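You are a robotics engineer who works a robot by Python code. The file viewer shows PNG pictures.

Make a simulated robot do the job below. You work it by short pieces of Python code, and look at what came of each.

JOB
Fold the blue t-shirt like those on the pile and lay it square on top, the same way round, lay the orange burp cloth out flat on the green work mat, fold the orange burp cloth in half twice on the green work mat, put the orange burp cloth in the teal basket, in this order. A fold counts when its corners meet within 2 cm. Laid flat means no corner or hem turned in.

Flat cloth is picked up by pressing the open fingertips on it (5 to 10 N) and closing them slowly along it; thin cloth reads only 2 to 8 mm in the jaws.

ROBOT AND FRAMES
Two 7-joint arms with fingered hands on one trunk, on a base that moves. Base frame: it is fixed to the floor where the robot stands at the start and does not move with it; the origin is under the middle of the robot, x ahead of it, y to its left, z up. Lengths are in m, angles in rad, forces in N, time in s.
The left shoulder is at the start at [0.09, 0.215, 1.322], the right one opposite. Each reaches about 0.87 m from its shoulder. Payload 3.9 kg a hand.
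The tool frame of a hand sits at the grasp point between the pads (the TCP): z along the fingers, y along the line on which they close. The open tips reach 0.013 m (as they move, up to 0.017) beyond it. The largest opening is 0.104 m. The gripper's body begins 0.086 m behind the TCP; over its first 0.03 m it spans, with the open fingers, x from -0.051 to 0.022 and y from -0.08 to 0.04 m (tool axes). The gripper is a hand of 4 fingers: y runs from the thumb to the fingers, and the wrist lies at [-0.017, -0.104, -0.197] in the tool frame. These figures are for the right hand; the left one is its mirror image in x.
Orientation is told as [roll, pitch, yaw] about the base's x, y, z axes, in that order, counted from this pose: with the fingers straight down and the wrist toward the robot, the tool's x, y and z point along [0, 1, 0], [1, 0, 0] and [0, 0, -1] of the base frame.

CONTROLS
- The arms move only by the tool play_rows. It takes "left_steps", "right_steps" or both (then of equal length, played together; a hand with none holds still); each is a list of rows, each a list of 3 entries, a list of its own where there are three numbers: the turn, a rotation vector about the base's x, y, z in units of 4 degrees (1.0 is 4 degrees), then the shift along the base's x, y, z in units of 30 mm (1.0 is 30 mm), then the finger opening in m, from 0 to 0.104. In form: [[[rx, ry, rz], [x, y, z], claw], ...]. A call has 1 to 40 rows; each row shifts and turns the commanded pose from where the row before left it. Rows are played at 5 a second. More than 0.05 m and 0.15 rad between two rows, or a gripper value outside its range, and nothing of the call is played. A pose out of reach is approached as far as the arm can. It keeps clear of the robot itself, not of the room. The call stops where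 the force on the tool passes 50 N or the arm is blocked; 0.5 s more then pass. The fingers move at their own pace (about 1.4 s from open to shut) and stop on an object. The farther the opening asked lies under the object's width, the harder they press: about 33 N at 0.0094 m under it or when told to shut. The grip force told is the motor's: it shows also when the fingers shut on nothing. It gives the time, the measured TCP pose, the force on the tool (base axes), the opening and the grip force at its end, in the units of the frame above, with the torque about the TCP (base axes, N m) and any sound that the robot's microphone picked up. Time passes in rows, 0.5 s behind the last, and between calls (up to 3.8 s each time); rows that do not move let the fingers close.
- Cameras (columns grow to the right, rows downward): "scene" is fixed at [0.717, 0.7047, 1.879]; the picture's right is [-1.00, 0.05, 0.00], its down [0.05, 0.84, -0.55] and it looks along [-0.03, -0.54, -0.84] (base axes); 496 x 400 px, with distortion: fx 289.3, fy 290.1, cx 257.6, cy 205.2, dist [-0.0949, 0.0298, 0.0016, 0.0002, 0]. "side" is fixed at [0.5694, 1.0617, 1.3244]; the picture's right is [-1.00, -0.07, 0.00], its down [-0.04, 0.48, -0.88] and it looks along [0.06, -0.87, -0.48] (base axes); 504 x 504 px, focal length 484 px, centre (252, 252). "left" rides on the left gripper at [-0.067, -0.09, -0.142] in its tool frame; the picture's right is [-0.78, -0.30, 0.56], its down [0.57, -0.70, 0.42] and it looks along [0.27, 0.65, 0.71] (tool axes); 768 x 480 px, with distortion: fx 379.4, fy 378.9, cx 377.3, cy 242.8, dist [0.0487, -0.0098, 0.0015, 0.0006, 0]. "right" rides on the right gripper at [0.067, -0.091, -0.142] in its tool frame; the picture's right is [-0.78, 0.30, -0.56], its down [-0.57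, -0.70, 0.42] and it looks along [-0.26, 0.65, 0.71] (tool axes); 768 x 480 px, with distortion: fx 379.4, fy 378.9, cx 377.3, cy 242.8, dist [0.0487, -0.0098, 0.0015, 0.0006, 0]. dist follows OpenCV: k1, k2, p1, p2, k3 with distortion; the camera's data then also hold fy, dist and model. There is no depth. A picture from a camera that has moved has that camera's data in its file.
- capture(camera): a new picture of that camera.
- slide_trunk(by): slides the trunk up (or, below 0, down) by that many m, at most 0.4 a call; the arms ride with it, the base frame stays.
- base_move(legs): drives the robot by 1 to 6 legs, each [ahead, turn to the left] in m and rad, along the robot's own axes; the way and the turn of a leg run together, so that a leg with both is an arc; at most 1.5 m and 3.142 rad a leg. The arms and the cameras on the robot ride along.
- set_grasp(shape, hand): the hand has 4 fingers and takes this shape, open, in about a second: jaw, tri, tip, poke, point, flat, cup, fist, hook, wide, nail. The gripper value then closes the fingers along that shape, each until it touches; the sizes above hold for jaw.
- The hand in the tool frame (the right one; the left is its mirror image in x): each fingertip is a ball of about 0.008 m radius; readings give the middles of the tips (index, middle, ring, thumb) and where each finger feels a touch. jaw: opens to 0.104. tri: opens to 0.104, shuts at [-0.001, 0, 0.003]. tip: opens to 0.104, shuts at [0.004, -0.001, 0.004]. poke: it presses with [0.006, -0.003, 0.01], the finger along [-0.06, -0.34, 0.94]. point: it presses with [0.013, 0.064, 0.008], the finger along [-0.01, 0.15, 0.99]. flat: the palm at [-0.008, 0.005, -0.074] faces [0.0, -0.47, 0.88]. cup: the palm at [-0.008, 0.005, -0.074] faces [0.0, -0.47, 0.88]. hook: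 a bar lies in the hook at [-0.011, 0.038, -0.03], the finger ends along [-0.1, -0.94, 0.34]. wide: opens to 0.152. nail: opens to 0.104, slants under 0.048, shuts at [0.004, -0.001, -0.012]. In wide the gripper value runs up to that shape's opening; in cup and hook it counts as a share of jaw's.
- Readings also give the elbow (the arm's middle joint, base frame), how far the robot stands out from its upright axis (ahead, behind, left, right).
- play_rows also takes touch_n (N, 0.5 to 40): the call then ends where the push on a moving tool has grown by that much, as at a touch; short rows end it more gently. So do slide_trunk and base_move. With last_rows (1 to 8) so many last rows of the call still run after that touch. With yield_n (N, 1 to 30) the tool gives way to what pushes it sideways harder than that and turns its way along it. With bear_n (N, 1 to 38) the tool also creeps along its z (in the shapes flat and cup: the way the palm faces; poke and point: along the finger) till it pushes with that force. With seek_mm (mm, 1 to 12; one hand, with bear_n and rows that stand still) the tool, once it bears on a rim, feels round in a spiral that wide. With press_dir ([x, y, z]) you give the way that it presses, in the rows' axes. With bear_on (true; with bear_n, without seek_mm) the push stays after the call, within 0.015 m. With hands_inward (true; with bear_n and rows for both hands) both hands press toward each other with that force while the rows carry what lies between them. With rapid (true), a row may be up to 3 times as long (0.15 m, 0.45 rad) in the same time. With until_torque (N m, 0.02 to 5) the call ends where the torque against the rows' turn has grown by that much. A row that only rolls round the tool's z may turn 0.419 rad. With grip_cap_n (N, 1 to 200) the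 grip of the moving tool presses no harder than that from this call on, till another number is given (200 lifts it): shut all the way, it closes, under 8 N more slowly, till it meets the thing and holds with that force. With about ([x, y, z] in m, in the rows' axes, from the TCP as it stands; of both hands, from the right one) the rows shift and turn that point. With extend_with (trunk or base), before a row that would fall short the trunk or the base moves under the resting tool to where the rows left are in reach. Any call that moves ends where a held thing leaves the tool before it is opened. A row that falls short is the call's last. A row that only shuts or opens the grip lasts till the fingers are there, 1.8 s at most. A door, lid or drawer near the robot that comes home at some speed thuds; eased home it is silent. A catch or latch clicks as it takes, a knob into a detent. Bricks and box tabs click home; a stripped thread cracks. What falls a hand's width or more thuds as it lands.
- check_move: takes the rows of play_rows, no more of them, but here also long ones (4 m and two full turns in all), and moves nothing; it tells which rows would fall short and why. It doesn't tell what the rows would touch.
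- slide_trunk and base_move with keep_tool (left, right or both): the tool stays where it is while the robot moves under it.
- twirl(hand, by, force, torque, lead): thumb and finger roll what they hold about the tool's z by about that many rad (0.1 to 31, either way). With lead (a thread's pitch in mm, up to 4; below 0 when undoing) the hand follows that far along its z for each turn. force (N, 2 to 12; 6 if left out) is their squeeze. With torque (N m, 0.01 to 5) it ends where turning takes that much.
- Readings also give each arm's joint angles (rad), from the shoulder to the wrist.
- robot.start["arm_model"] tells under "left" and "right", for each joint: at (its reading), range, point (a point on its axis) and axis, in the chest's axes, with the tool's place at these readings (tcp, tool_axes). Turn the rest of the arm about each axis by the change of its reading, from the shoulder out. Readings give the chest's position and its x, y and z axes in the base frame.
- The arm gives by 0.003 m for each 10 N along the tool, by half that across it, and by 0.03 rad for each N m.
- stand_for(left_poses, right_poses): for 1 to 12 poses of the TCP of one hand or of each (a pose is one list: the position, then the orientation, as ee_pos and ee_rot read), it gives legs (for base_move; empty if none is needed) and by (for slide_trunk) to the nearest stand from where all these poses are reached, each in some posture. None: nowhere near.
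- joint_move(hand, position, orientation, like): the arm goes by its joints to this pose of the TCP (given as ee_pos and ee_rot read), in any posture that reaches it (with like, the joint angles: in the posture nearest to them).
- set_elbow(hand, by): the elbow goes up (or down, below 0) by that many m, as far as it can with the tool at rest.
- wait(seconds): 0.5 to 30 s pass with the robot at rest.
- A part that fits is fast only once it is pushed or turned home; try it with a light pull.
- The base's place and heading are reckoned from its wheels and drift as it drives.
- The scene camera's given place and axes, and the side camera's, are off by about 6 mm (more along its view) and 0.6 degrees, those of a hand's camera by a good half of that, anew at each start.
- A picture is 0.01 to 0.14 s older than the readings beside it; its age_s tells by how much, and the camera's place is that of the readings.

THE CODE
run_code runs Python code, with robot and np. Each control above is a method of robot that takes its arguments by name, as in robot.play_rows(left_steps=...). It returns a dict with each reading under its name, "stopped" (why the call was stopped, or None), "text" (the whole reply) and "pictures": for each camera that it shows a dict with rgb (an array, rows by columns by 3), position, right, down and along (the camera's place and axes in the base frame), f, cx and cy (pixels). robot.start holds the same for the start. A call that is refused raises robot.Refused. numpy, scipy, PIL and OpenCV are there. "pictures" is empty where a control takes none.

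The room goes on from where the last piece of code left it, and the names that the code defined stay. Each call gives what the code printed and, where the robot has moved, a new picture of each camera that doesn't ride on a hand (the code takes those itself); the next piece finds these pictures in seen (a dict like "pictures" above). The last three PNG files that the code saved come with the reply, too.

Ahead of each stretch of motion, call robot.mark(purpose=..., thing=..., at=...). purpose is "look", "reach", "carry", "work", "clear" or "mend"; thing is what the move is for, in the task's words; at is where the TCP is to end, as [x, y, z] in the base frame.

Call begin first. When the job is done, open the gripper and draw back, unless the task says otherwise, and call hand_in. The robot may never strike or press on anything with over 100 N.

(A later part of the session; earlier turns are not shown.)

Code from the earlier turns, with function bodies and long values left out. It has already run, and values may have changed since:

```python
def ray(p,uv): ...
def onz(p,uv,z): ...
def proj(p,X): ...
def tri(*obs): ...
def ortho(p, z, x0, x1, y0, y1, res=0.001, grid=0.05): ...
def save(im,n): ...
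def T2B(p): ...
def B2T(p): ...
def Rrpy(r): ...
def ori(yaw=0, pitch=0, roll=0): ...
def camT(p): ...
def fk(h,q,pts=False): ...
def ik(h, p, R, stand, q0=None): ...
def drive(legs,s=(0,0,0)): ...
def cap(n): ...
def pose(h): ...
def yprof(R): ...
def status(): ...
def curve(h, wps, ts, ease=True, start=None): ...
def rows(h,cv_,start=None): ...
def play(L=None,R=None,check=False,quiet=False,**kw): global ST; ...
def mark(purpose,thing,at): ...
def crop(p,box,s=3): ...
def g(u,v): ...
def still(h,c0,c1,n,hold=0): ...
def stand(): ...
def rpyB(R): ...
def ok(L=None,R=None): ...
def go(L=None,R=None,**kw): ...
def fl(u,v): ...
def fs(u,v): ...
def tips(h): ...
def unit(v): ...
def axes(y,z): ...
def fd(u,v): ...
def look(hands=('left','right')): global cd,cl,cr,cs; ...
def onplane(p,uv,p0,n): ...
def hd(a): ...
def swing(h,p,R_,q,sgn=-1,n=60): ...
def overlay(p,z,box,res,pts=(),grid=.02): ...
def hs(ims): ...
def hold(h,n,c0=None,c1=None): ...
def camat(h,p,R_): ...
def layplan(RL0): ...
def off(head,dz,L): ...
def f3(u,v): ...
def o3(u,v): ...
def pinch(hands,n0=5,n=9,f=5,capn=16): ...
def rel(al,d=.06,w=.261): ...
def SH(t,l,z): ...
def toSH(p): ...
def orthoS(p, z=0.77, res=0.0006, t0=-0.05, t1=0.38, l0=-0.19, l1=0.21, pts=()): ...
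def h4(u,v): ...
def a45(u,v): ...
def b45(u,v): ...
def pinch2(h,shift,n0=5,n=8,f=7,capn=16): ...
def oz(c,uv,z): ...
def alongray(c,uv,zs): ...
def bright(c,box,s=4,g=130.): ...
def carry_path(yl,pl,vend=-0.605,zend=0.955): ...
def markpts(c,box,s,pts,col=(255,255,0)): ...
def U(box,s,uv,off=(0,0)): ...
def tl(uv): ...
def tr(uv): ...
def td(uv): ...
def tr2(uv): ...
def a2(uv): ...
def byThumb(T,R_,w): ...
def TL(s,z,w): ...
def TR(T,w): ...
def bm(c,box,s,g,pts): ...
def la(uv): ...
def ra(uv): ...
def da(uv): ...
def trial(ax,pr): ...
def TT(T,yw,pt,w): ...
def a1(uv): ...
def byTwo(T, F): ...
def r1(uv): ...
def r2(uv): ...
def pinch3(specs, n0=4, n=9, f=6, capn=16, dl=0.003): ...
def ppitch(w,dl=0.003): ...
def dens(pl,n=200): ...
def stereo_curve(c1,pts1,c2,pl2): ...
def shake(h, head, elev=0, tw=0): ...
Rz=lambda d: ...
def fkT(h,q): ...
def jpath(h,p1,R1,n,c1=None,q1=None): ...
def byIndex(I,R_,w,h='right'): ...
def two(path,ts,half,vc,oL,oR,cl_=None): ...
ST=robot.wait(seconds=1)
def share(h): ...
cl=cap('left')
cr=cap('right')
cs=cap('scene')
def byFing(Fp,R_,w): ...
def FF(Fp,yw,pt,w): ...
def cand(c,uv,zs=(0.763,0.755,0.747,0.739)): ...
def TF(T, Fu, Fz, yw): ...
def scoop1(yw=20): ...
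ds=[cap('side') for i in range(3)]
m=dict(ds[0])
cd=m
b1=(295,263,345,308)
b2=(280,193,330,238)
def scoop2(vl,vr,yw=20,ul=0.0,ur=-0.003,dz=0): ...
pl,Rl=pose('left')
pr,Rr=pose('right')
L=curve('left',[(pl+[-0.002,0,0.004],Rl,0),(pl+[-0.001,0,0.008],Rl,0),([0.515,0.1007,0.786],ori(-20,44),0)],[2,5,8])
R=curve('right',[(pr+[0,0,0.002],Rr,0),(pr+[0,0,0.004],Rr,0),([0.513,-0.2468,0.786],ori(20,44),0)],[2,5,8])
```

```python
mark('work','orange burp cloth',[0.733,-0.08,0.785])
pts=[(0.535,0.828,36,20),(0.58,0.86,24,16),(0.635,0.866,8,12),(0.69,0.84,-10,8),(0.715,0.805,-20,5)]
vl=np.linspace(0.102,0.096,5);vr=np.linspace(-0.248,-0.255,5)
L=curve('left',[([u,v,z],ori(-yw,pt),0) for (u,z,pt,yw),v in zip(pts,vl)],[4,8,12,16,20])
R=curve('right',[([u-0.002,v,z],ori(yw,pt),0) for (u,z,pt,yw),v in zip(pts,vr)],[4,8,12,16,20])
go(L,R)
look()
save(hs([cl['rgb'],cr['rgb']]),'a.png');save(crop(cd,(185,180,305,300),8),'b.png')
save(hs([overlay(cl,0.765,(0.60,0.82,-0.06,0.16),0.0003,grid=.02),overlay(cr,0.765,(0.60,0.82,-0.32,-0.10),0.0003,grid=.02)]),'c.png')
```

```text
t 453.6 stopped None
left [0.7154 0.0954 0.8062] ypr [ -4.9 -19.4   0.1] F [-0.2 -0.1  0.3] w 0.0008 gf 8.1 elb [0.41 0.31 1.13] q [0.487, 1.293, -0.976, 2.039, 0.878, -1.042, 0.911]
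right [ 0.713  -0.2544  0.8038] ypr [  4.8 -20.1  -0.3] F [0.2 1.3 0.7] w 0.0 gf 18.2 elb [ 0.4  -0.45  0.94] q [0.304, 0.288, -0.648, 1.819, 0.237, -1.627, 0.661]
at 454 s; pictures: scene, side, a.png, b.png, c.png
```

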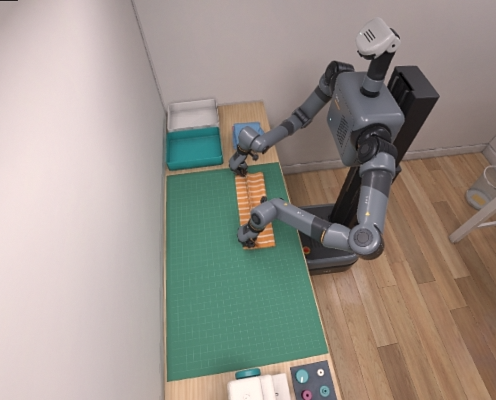

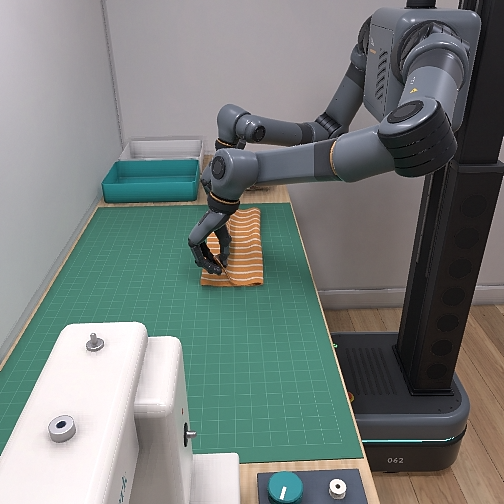

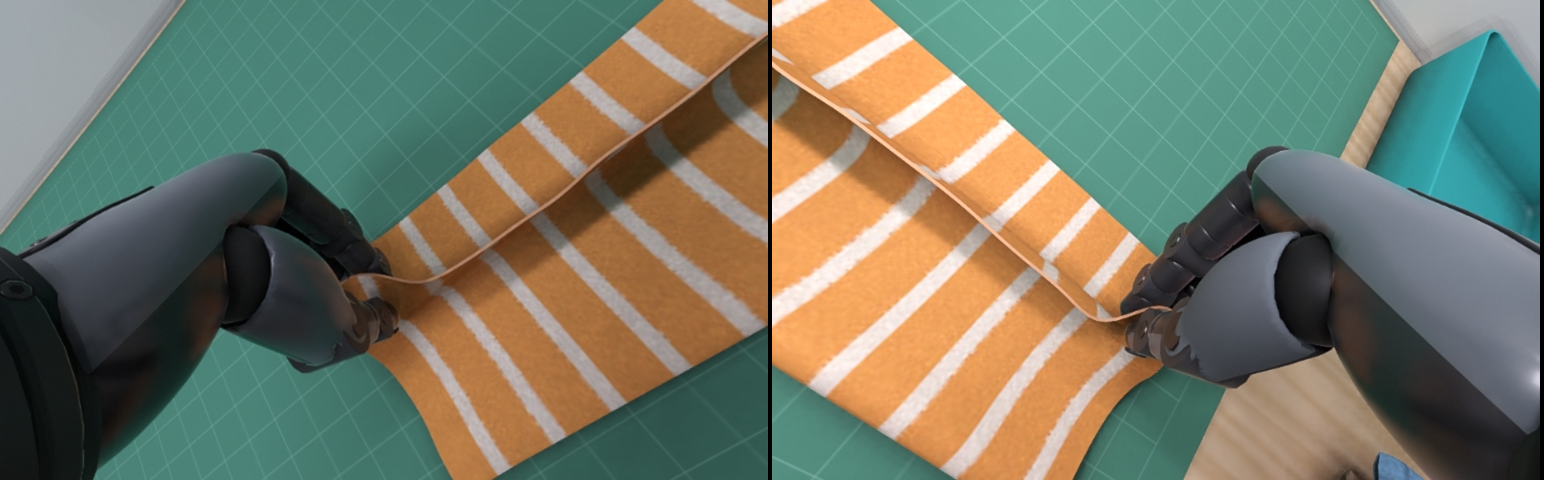

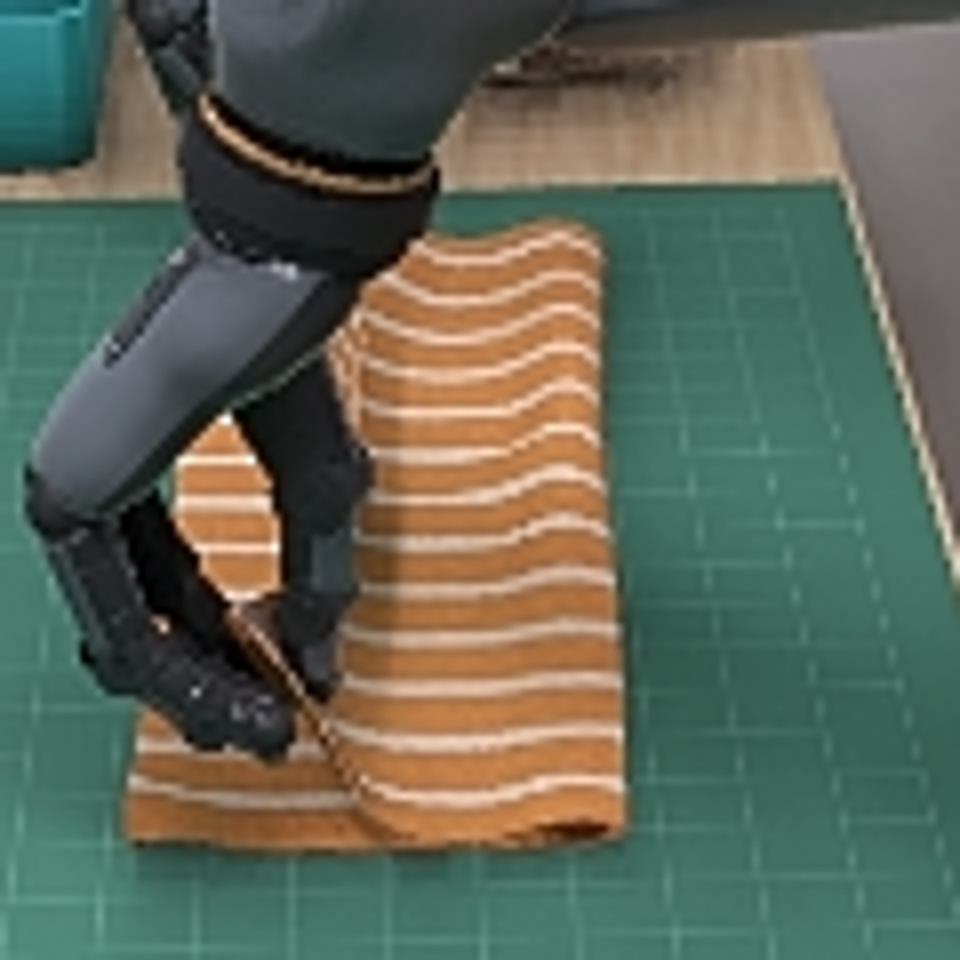

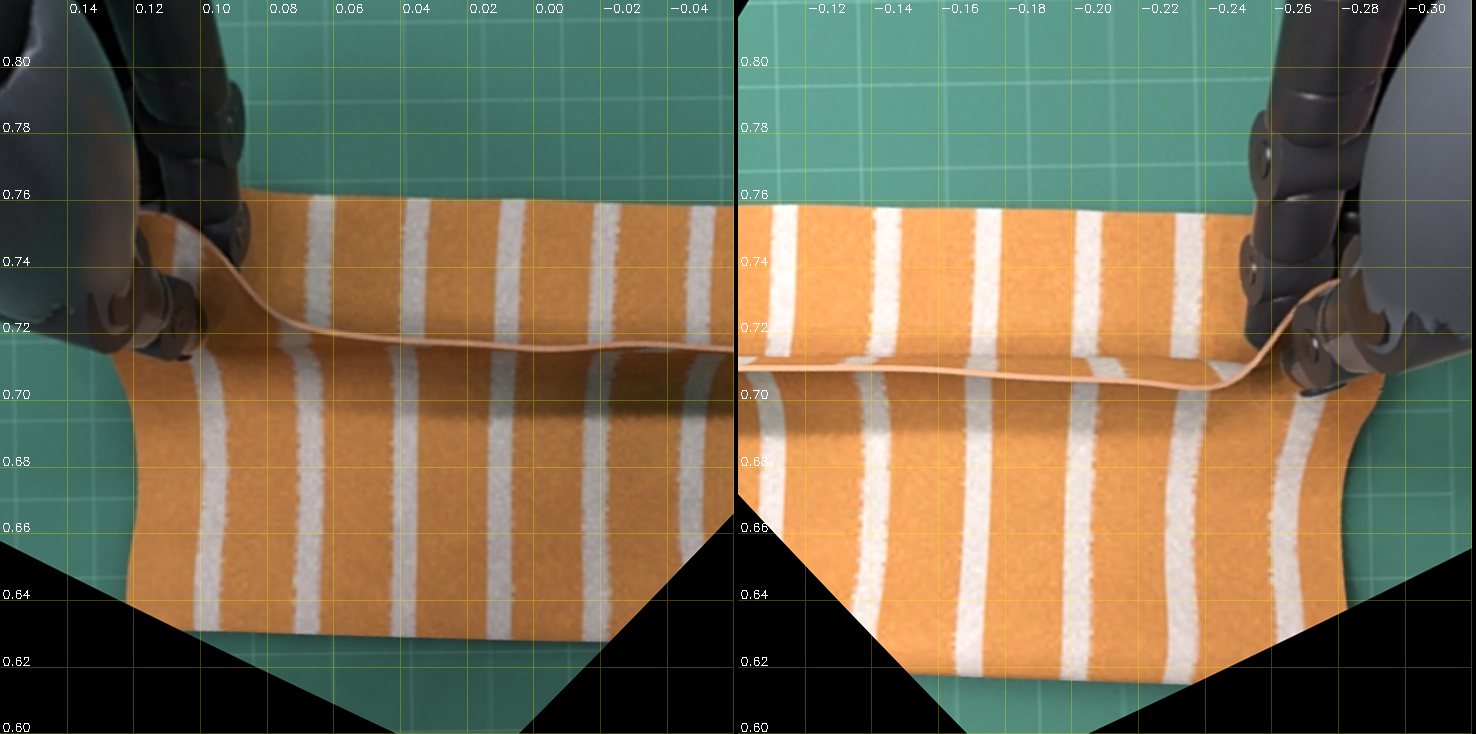

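```python
L=curve('left',[([0.725,0.096,0.785],ori(-3,-27),0)],[5]);R=curve('right',[([0.738,-0.256,0.785],ori(3,-27),0)],[5])
go(L,R)
look()
save(hs([cl['rgb'],cr['rgb']]),'a.png');save(crop(cd,(185,240,275,300),12),'b.png')
save(hs([overlay(cl,0.765,(0.60,0.82,-0.06,0.16),0.0003,grid=.02),overlay(cr,0.765,(0.60,0.82,-0.32,-0.10),0.0003,grid=.02)]),'c.png')
```

```text
t 455.6 stopped None
left [0.7245 0.096  0.7849] ypr [ -3.4 -26.9  -0.3] F [-0.1 -1.5 -0.2] w 0.0008 gf 7.8 elb [0.44 0.29 1.12] q [0.571, 1.178, -1.007, 1.871, 1.014, -1.136, 0.822]
right [ 0.7391 -0.2563  0.7855] ypr [  3.1 -27.1  -0.1] F [ 0.4  0.9 -0.1] w 0.0 gf 18.0 elb [ 0.43 -0.44  0.96] q [0.426, 0.234, -0.607, 1.592, 0.337, -1.641, 0.639]
at 456 s; pictures: scene, side, a.png, b.png, c.png
```

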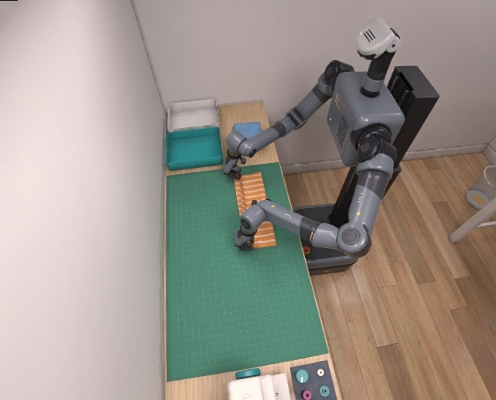

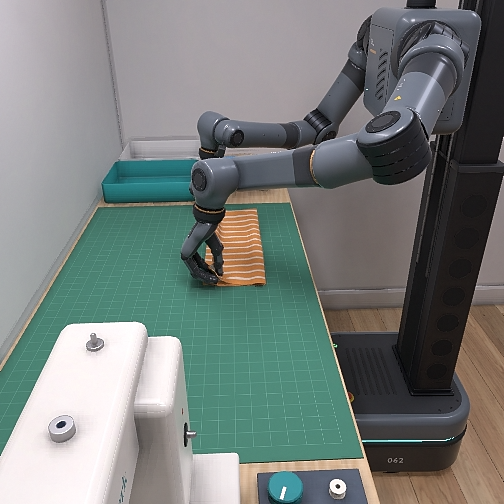

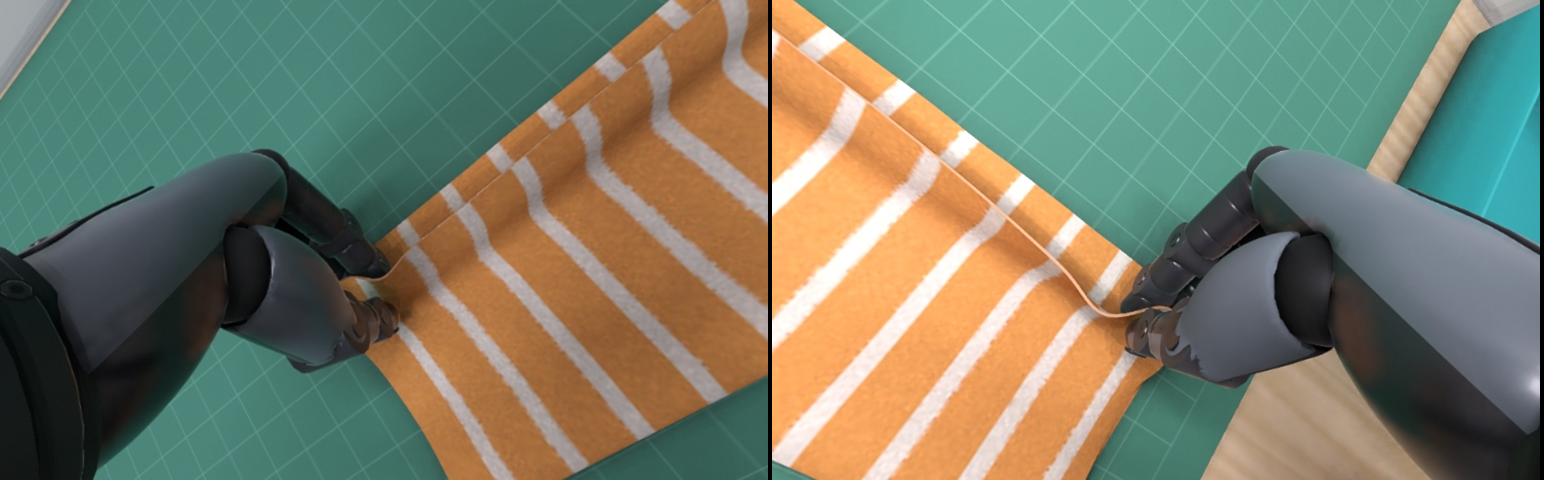

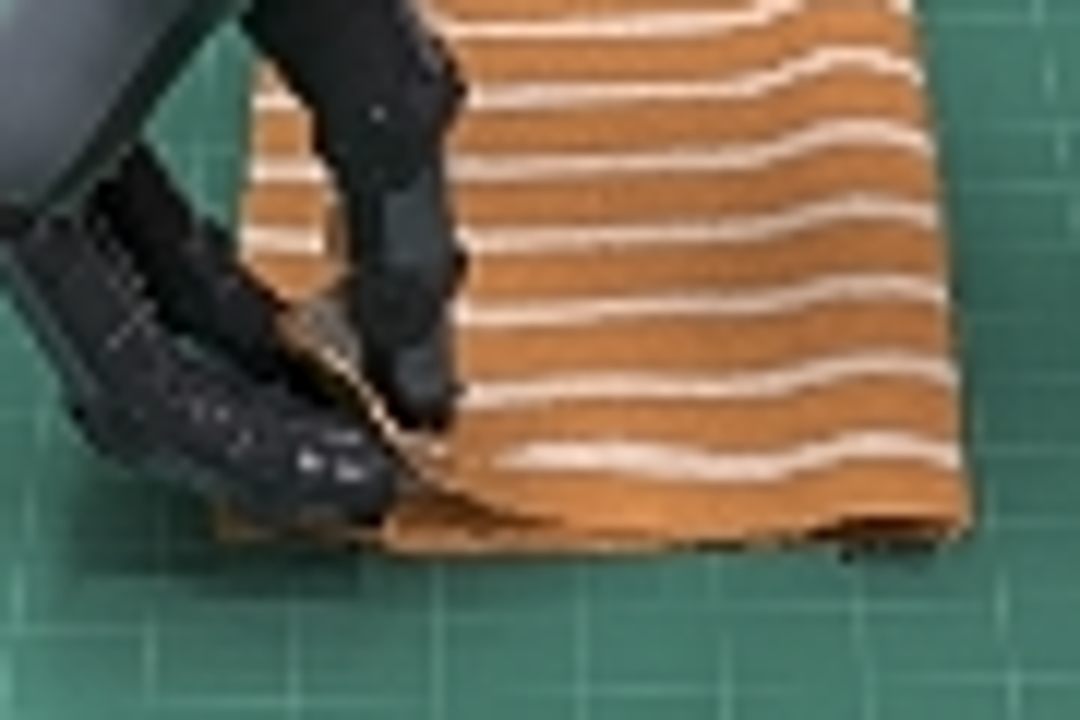

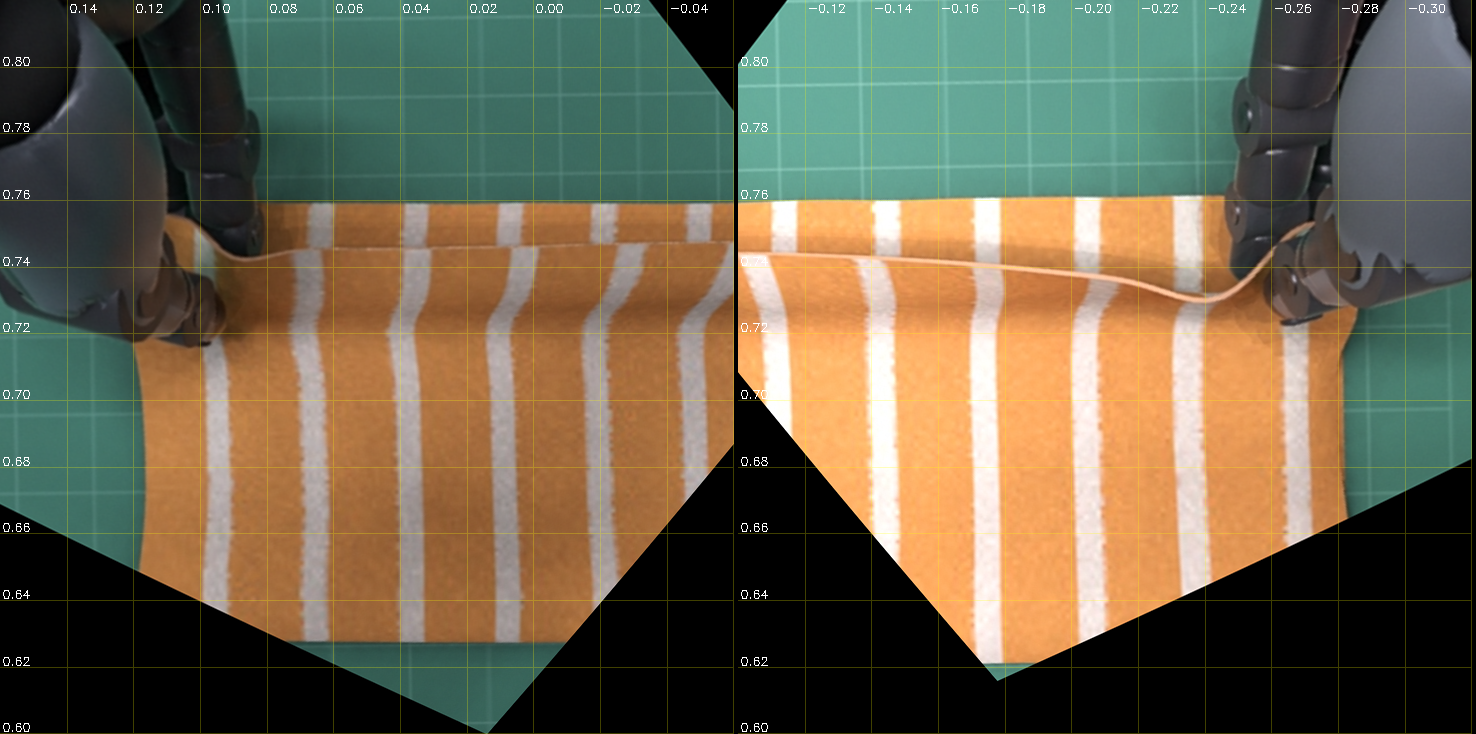

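```python
mark('mend','orange burp cloth',[0.717,-0.254,0.867])
L=curve('left',[([0.703,0.095,0.83],ori(-3,-22),0)],[7]);R=curve('right',[([0.72,-0.255,0.83],ori(3,-25),0),([0.717,-0.254,0.866],ori(3,-22),0)],[3,7])
go(L,R)
look()
save(hs([cl['rgb'],cr['rgb']]),'a.png');save(crop(cd,(185,180,305,300),8),'b.png')
save(hs([overlay(cl,0.765,(0.60,0.82,-0.06,0.16),0.0003,grid=.02),overlay(cr,0.765,(0.60,0.82,-0.32,-0.10),0.0003,grid=.02)]),'c.png')
```

```text
t 457.6 stopped None
left [0.7043 0.0939 0.8287] ypr [ -3.1 -22.4   0.1] F [ 0.3 -0.8  0. ] w 0.0008 gf 7.8 elb [0.41 0.32 1.15] q [0.506, 1.335, -0.937, 2.098, 0.967, -1.126, 0.932]
right [ 0.7157 -0.2528  0.8659] ypr [  3.  -22.1   0.1] F [-0.4  0.9  0. ] w 0.0 gf 18.7 elb [ 0.42 -0.45  0.96] q [0.394, 0.264, -0.585, 1.89, 0.304, -1.824, 0.693]
at 458 s; pictures: scene, side, a.png, b.png, c.png
```

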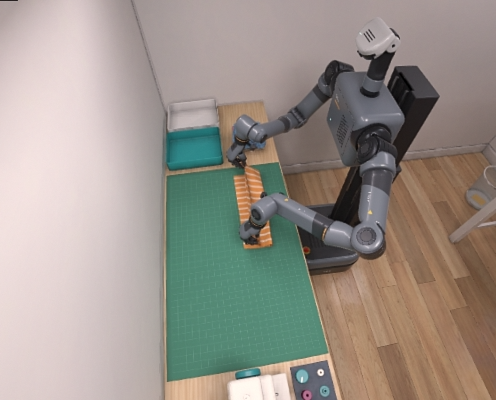

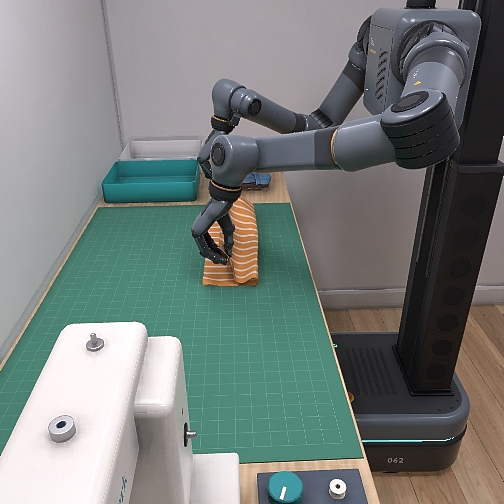

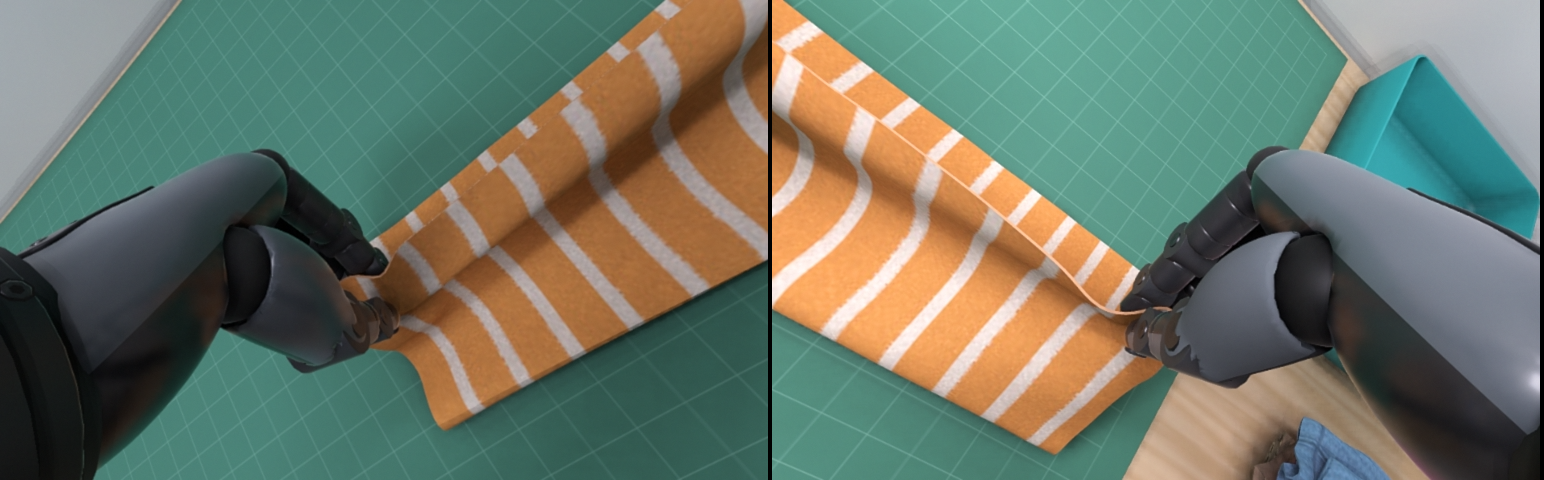

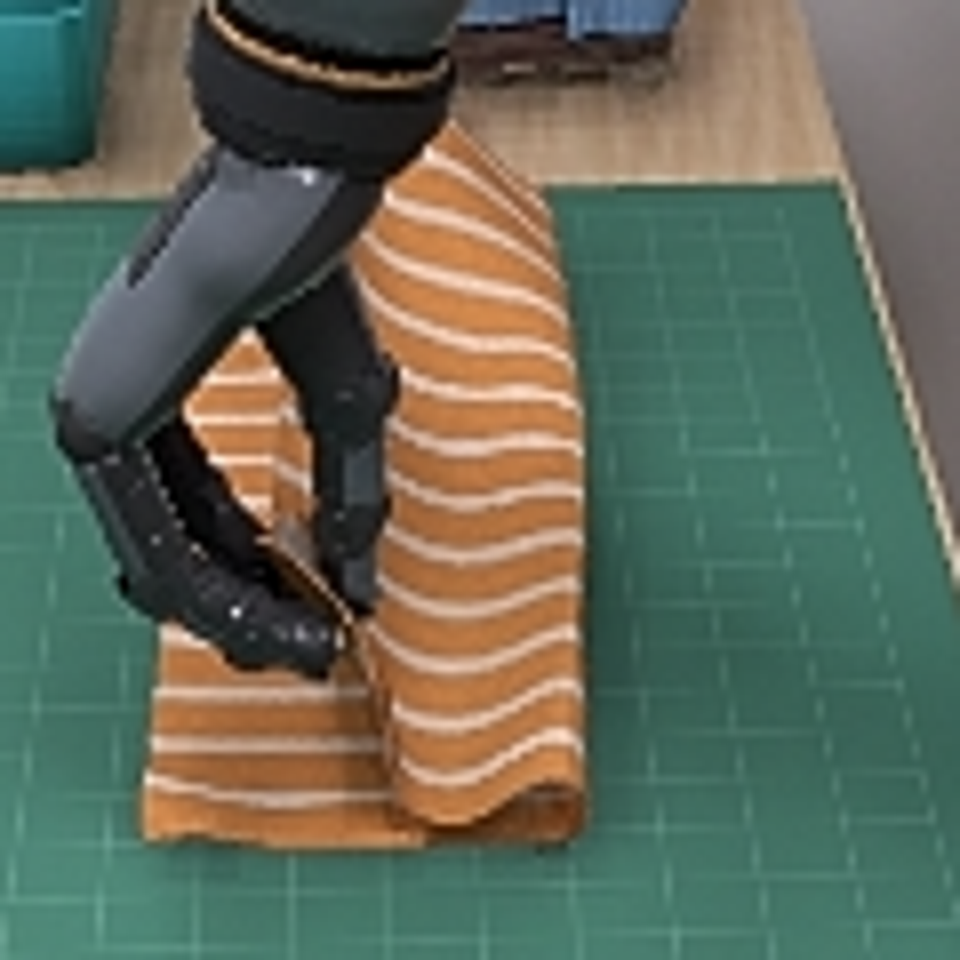

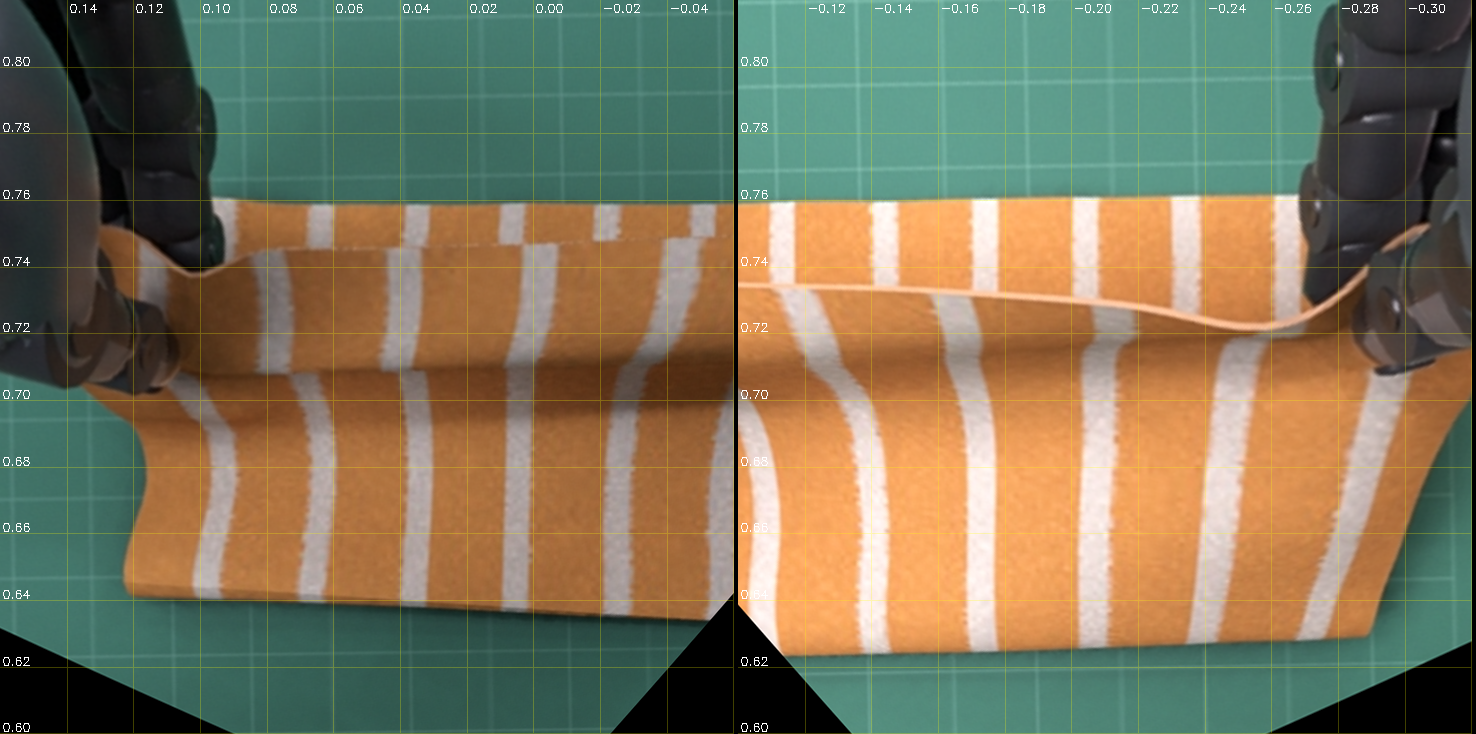

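```python
mark('work','orange burp cloth',[0.738,-0.08,0.785])
L=curve('left',[([0.716,0.095,0.808],ori(-3,-25),0),([0.726,0.096,0.785],ori(-3,-27),0)],[4,8]);R=curve('right',[([0.739,-0.254,0.828],ori(3,-25),0),([0.749,-0.255,0.785],ori(3,-27),0)],[4,8])
go(L,R)
look()
save(hs([cl['rgb'],cr['rgb']]),'a.png');save(crop(cd,(185,180,305,300),8),'b.png')
save(hs([overlay(cl,0.765,(0.60,0.82,-0.06,0.16),0.0003,grid=.02),overlay(cr,0.765,(0.60,0.82,-0.32,-0.10),0.0003,grid=.02)]),'c.png')
```

```text
t 460.0 stopped None
left [0.7249 0.0963 0.7859] ypr [ -2.8 -26.6   0.2] F [ 0.4 -1.6  2. ] w 0.0008 gf 12.6 elb [0.44 0.29 1.12] q [0.574, 1.182, -1.016, 1.874, 1.002, -1.133, 0.84]
right [ 0.7493 -0.2551  0.7852] ypr [  3.2 -26.9   0.1] F [ 0.4  2.  -0.1] w 0.0 gf 17.8 elb [ 0.44 -0.43  0.96] q [0.452, 0.23, -0.607, 1.546, 0.349, -1.614, 0.634]
at 460 s; pictures: scene, side, a.png, b.png, c.png
```

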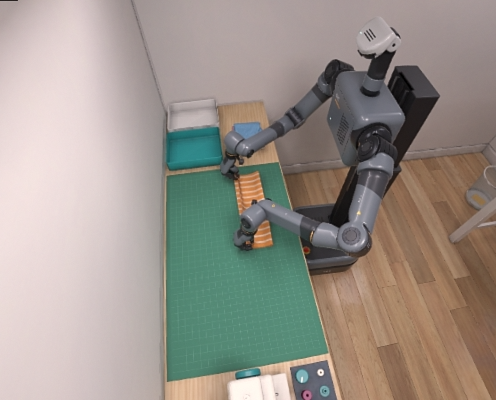

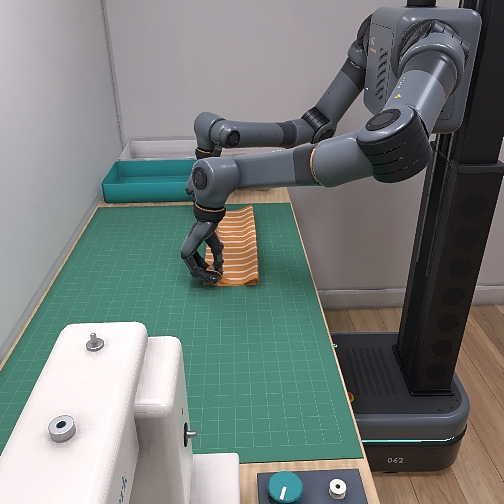

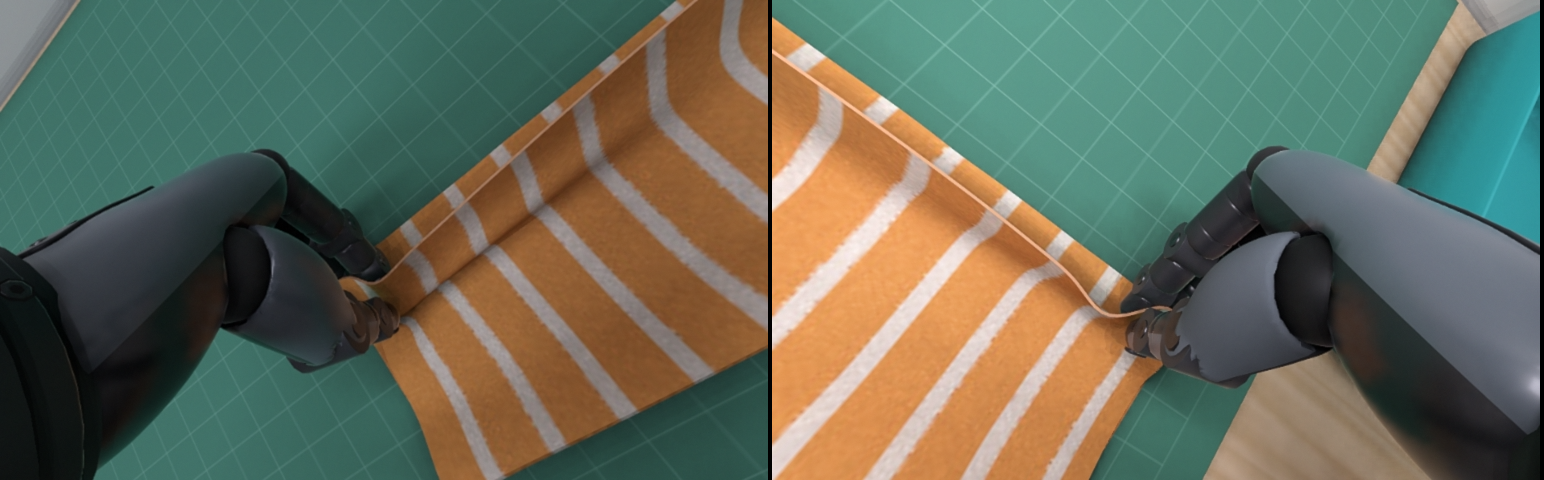

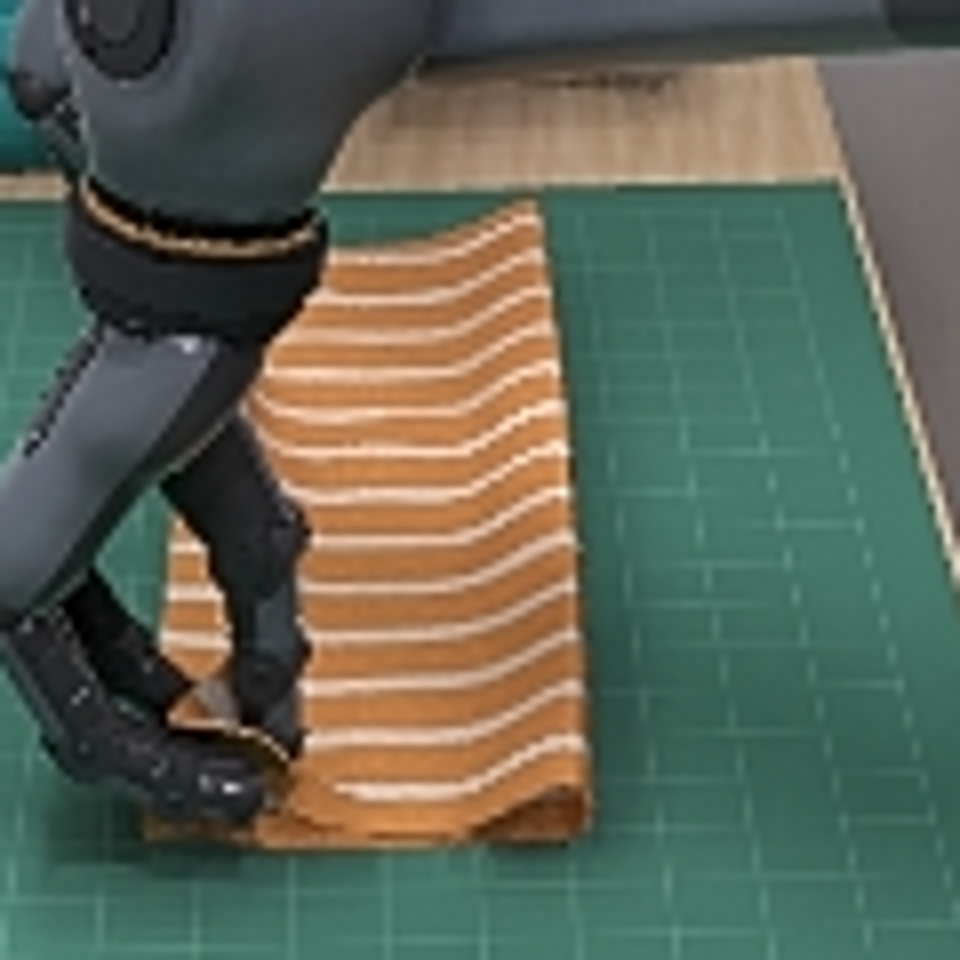

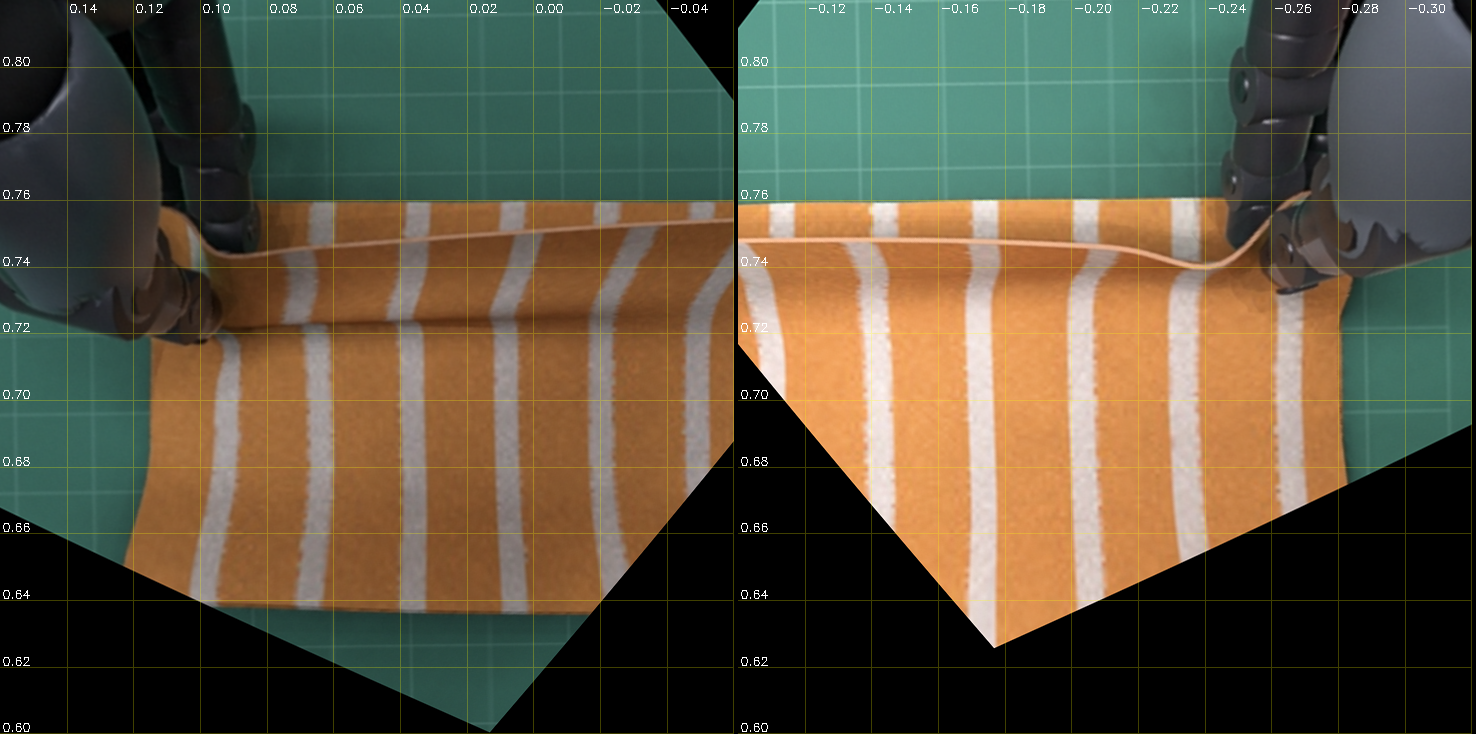

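```python
pl,Rl=pose('left');pr,Rr=pose('right')
mark('clear','orange burp cloth',[0.79,-0.08,0.825])
L=curve('left',[(pl+[0.012,-0.001,0.005],ori(-3,-16),0.022),(pl+[0.042,-0.001,0.008],ori(-3,-8),0.03),([0.785,0.095,0.825],ori(-3,0),0.03)],[4,8,12])
R=curve('right',[(pr+[0.012,0.001,0.005],ori(3,-16),0.022),(pr+[0.034,0.001,0.008],ori(3,-8),0.03),([0.795,-0.254,0.825],ori(3,0),0.03)],[4,8,12])
go(L,R)
look()
save(hs([cl['rgb'],cr['rgb']]),'a.png');save(crop(cd,(175,180,295,300),8),'b.png')
save(hs([overlay(cl,0.765,(0.60,0.82,-0.06,0.16),0.0003,grid=.02),overlay(cr,0.765,(0.60,0.82,-0.32,-0.10),0.0003,grid=.02)]),'c.png')
```

```text
t 462.9 stopped None
left [0.7851 0.0949 0.826 ] ypr [-2.9 -0.4 -0.1] F [ 0.4  0.6 -0.2] w 0.0307 gf 0.0 elb [0.4  0.31 1.11] q [0.405, 1.241, -0.913, 1.972, 0.496, -0.85, 1.089]
right [ 0.7959 -0.2539  0.8244] ypr [ 3.2 -0.  -0.2] F [-0.3 -0.6  0.4] w 0.0297 gf 0.1 elb [ 0.41 -0.46  0.95] q [0.342, 0.319, -0.674, 1.747, 0.04, -1.3, 0.742]
at 463 s; pictures: scene, side, a.png, b.png, c.png
```

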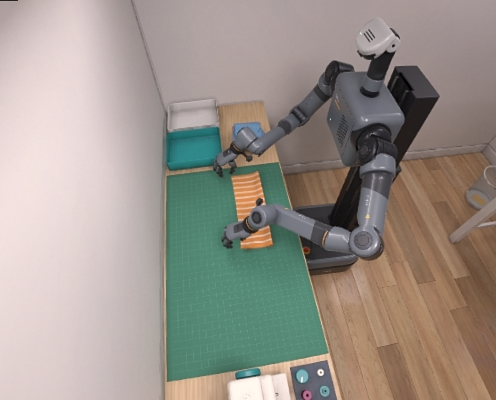

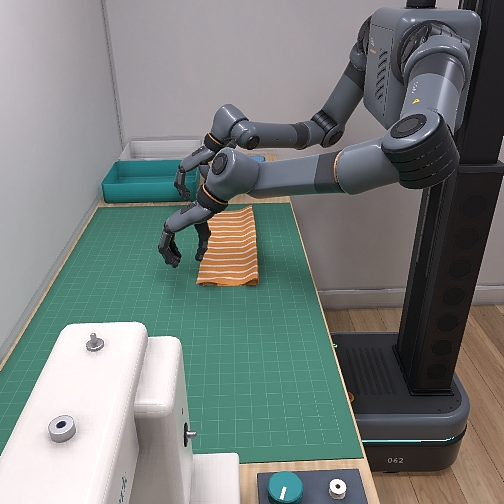

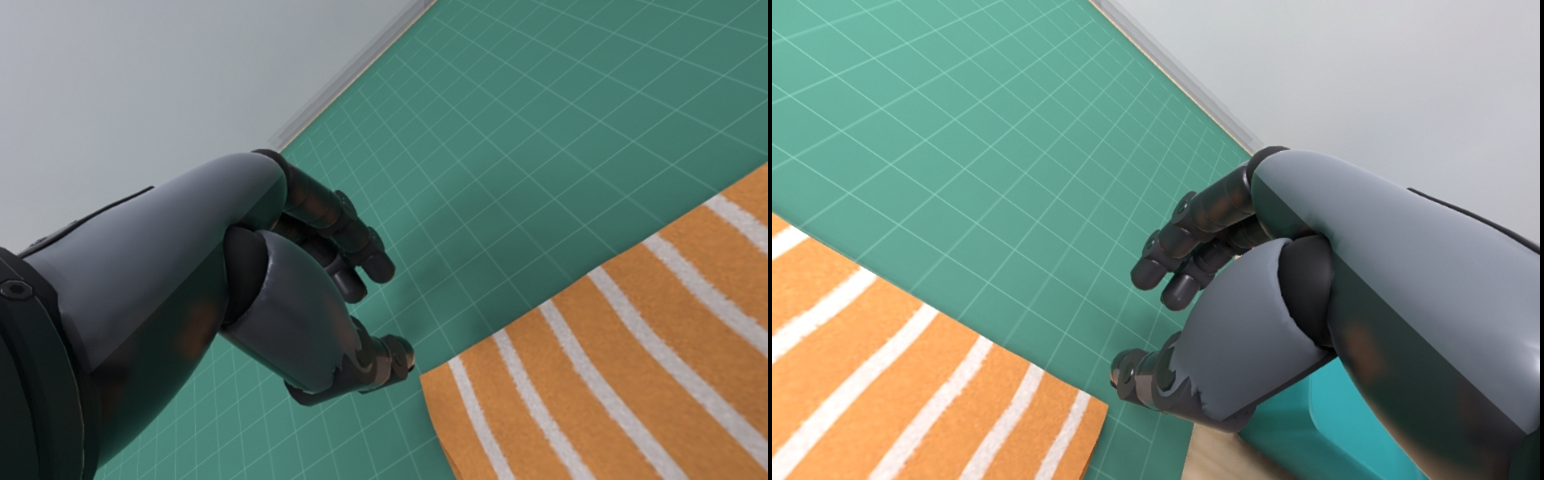

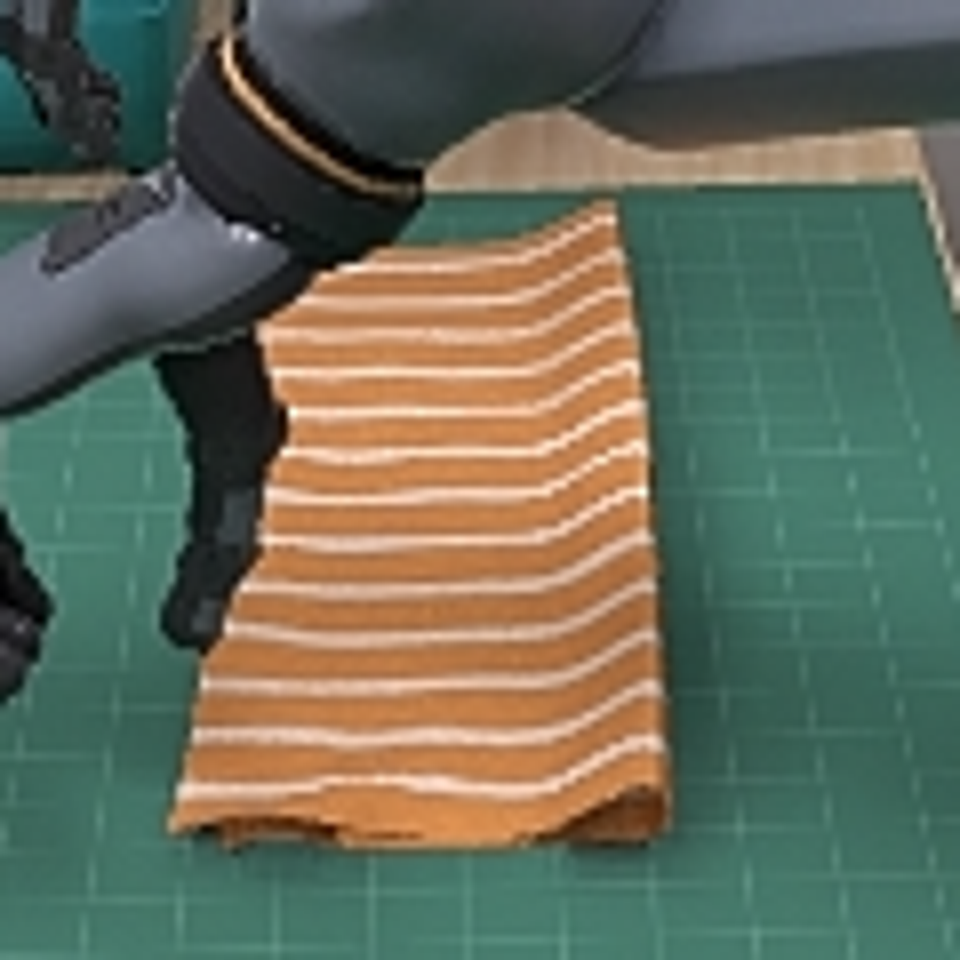

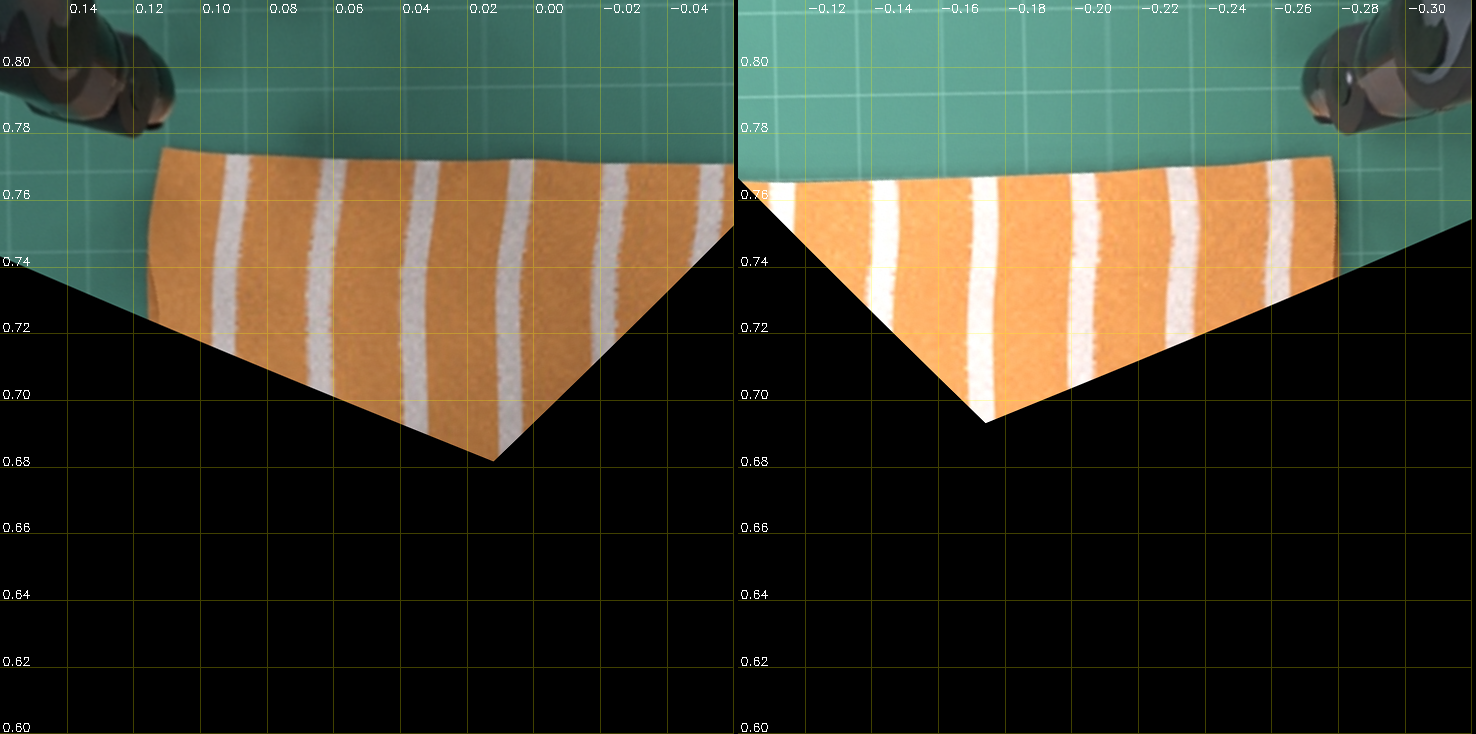

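```python
def chk(L=None,R=None):
    a_={}
    if L is not None:a_['left_steps']=rows('left',L)
    if R is not None:a_['right_steps']=rows('right',R)
    return '\n'.join(l[:260] for l in robot.check_move(**a_)['text'].split('\n') if 'fingertips' not in l)
for vc in (-0.16,-0.08):
  for yw in (30,45):
    out=[]
    for h,s in (('left',1),('right',-1)):
        v=vc+s*0.048
        out.append(curve(h,[FF([0.60,v+s*0.03,0.80],-s*yw,0,0.05),FF([0.535,v,0.773],-s*yw,5,0.05),TF([0.502,v,0.728],0.53,0.773,-s*yw),([0.513,v,0.785],ori(-s*yw,44),0),([0.60,v,0.89],ori(-s*yw,25,-s*10),0),([0.72,v,0.91],ori(-s*yw*.7,5,-s*18),0),([0.865,v,0.79],ori(-s*yw*.5,-20,-s*22),0)],[6,10,18,22,28,33,39]))
    print(vc,yw,chk(*out))
```

```text
-0.16 30 every row is in reach
-0.16 45 every row is in reach
-0.08 30 every row is in reach
-0.08 45 every row is in reach
at 463 s; pictures: scene, side
```

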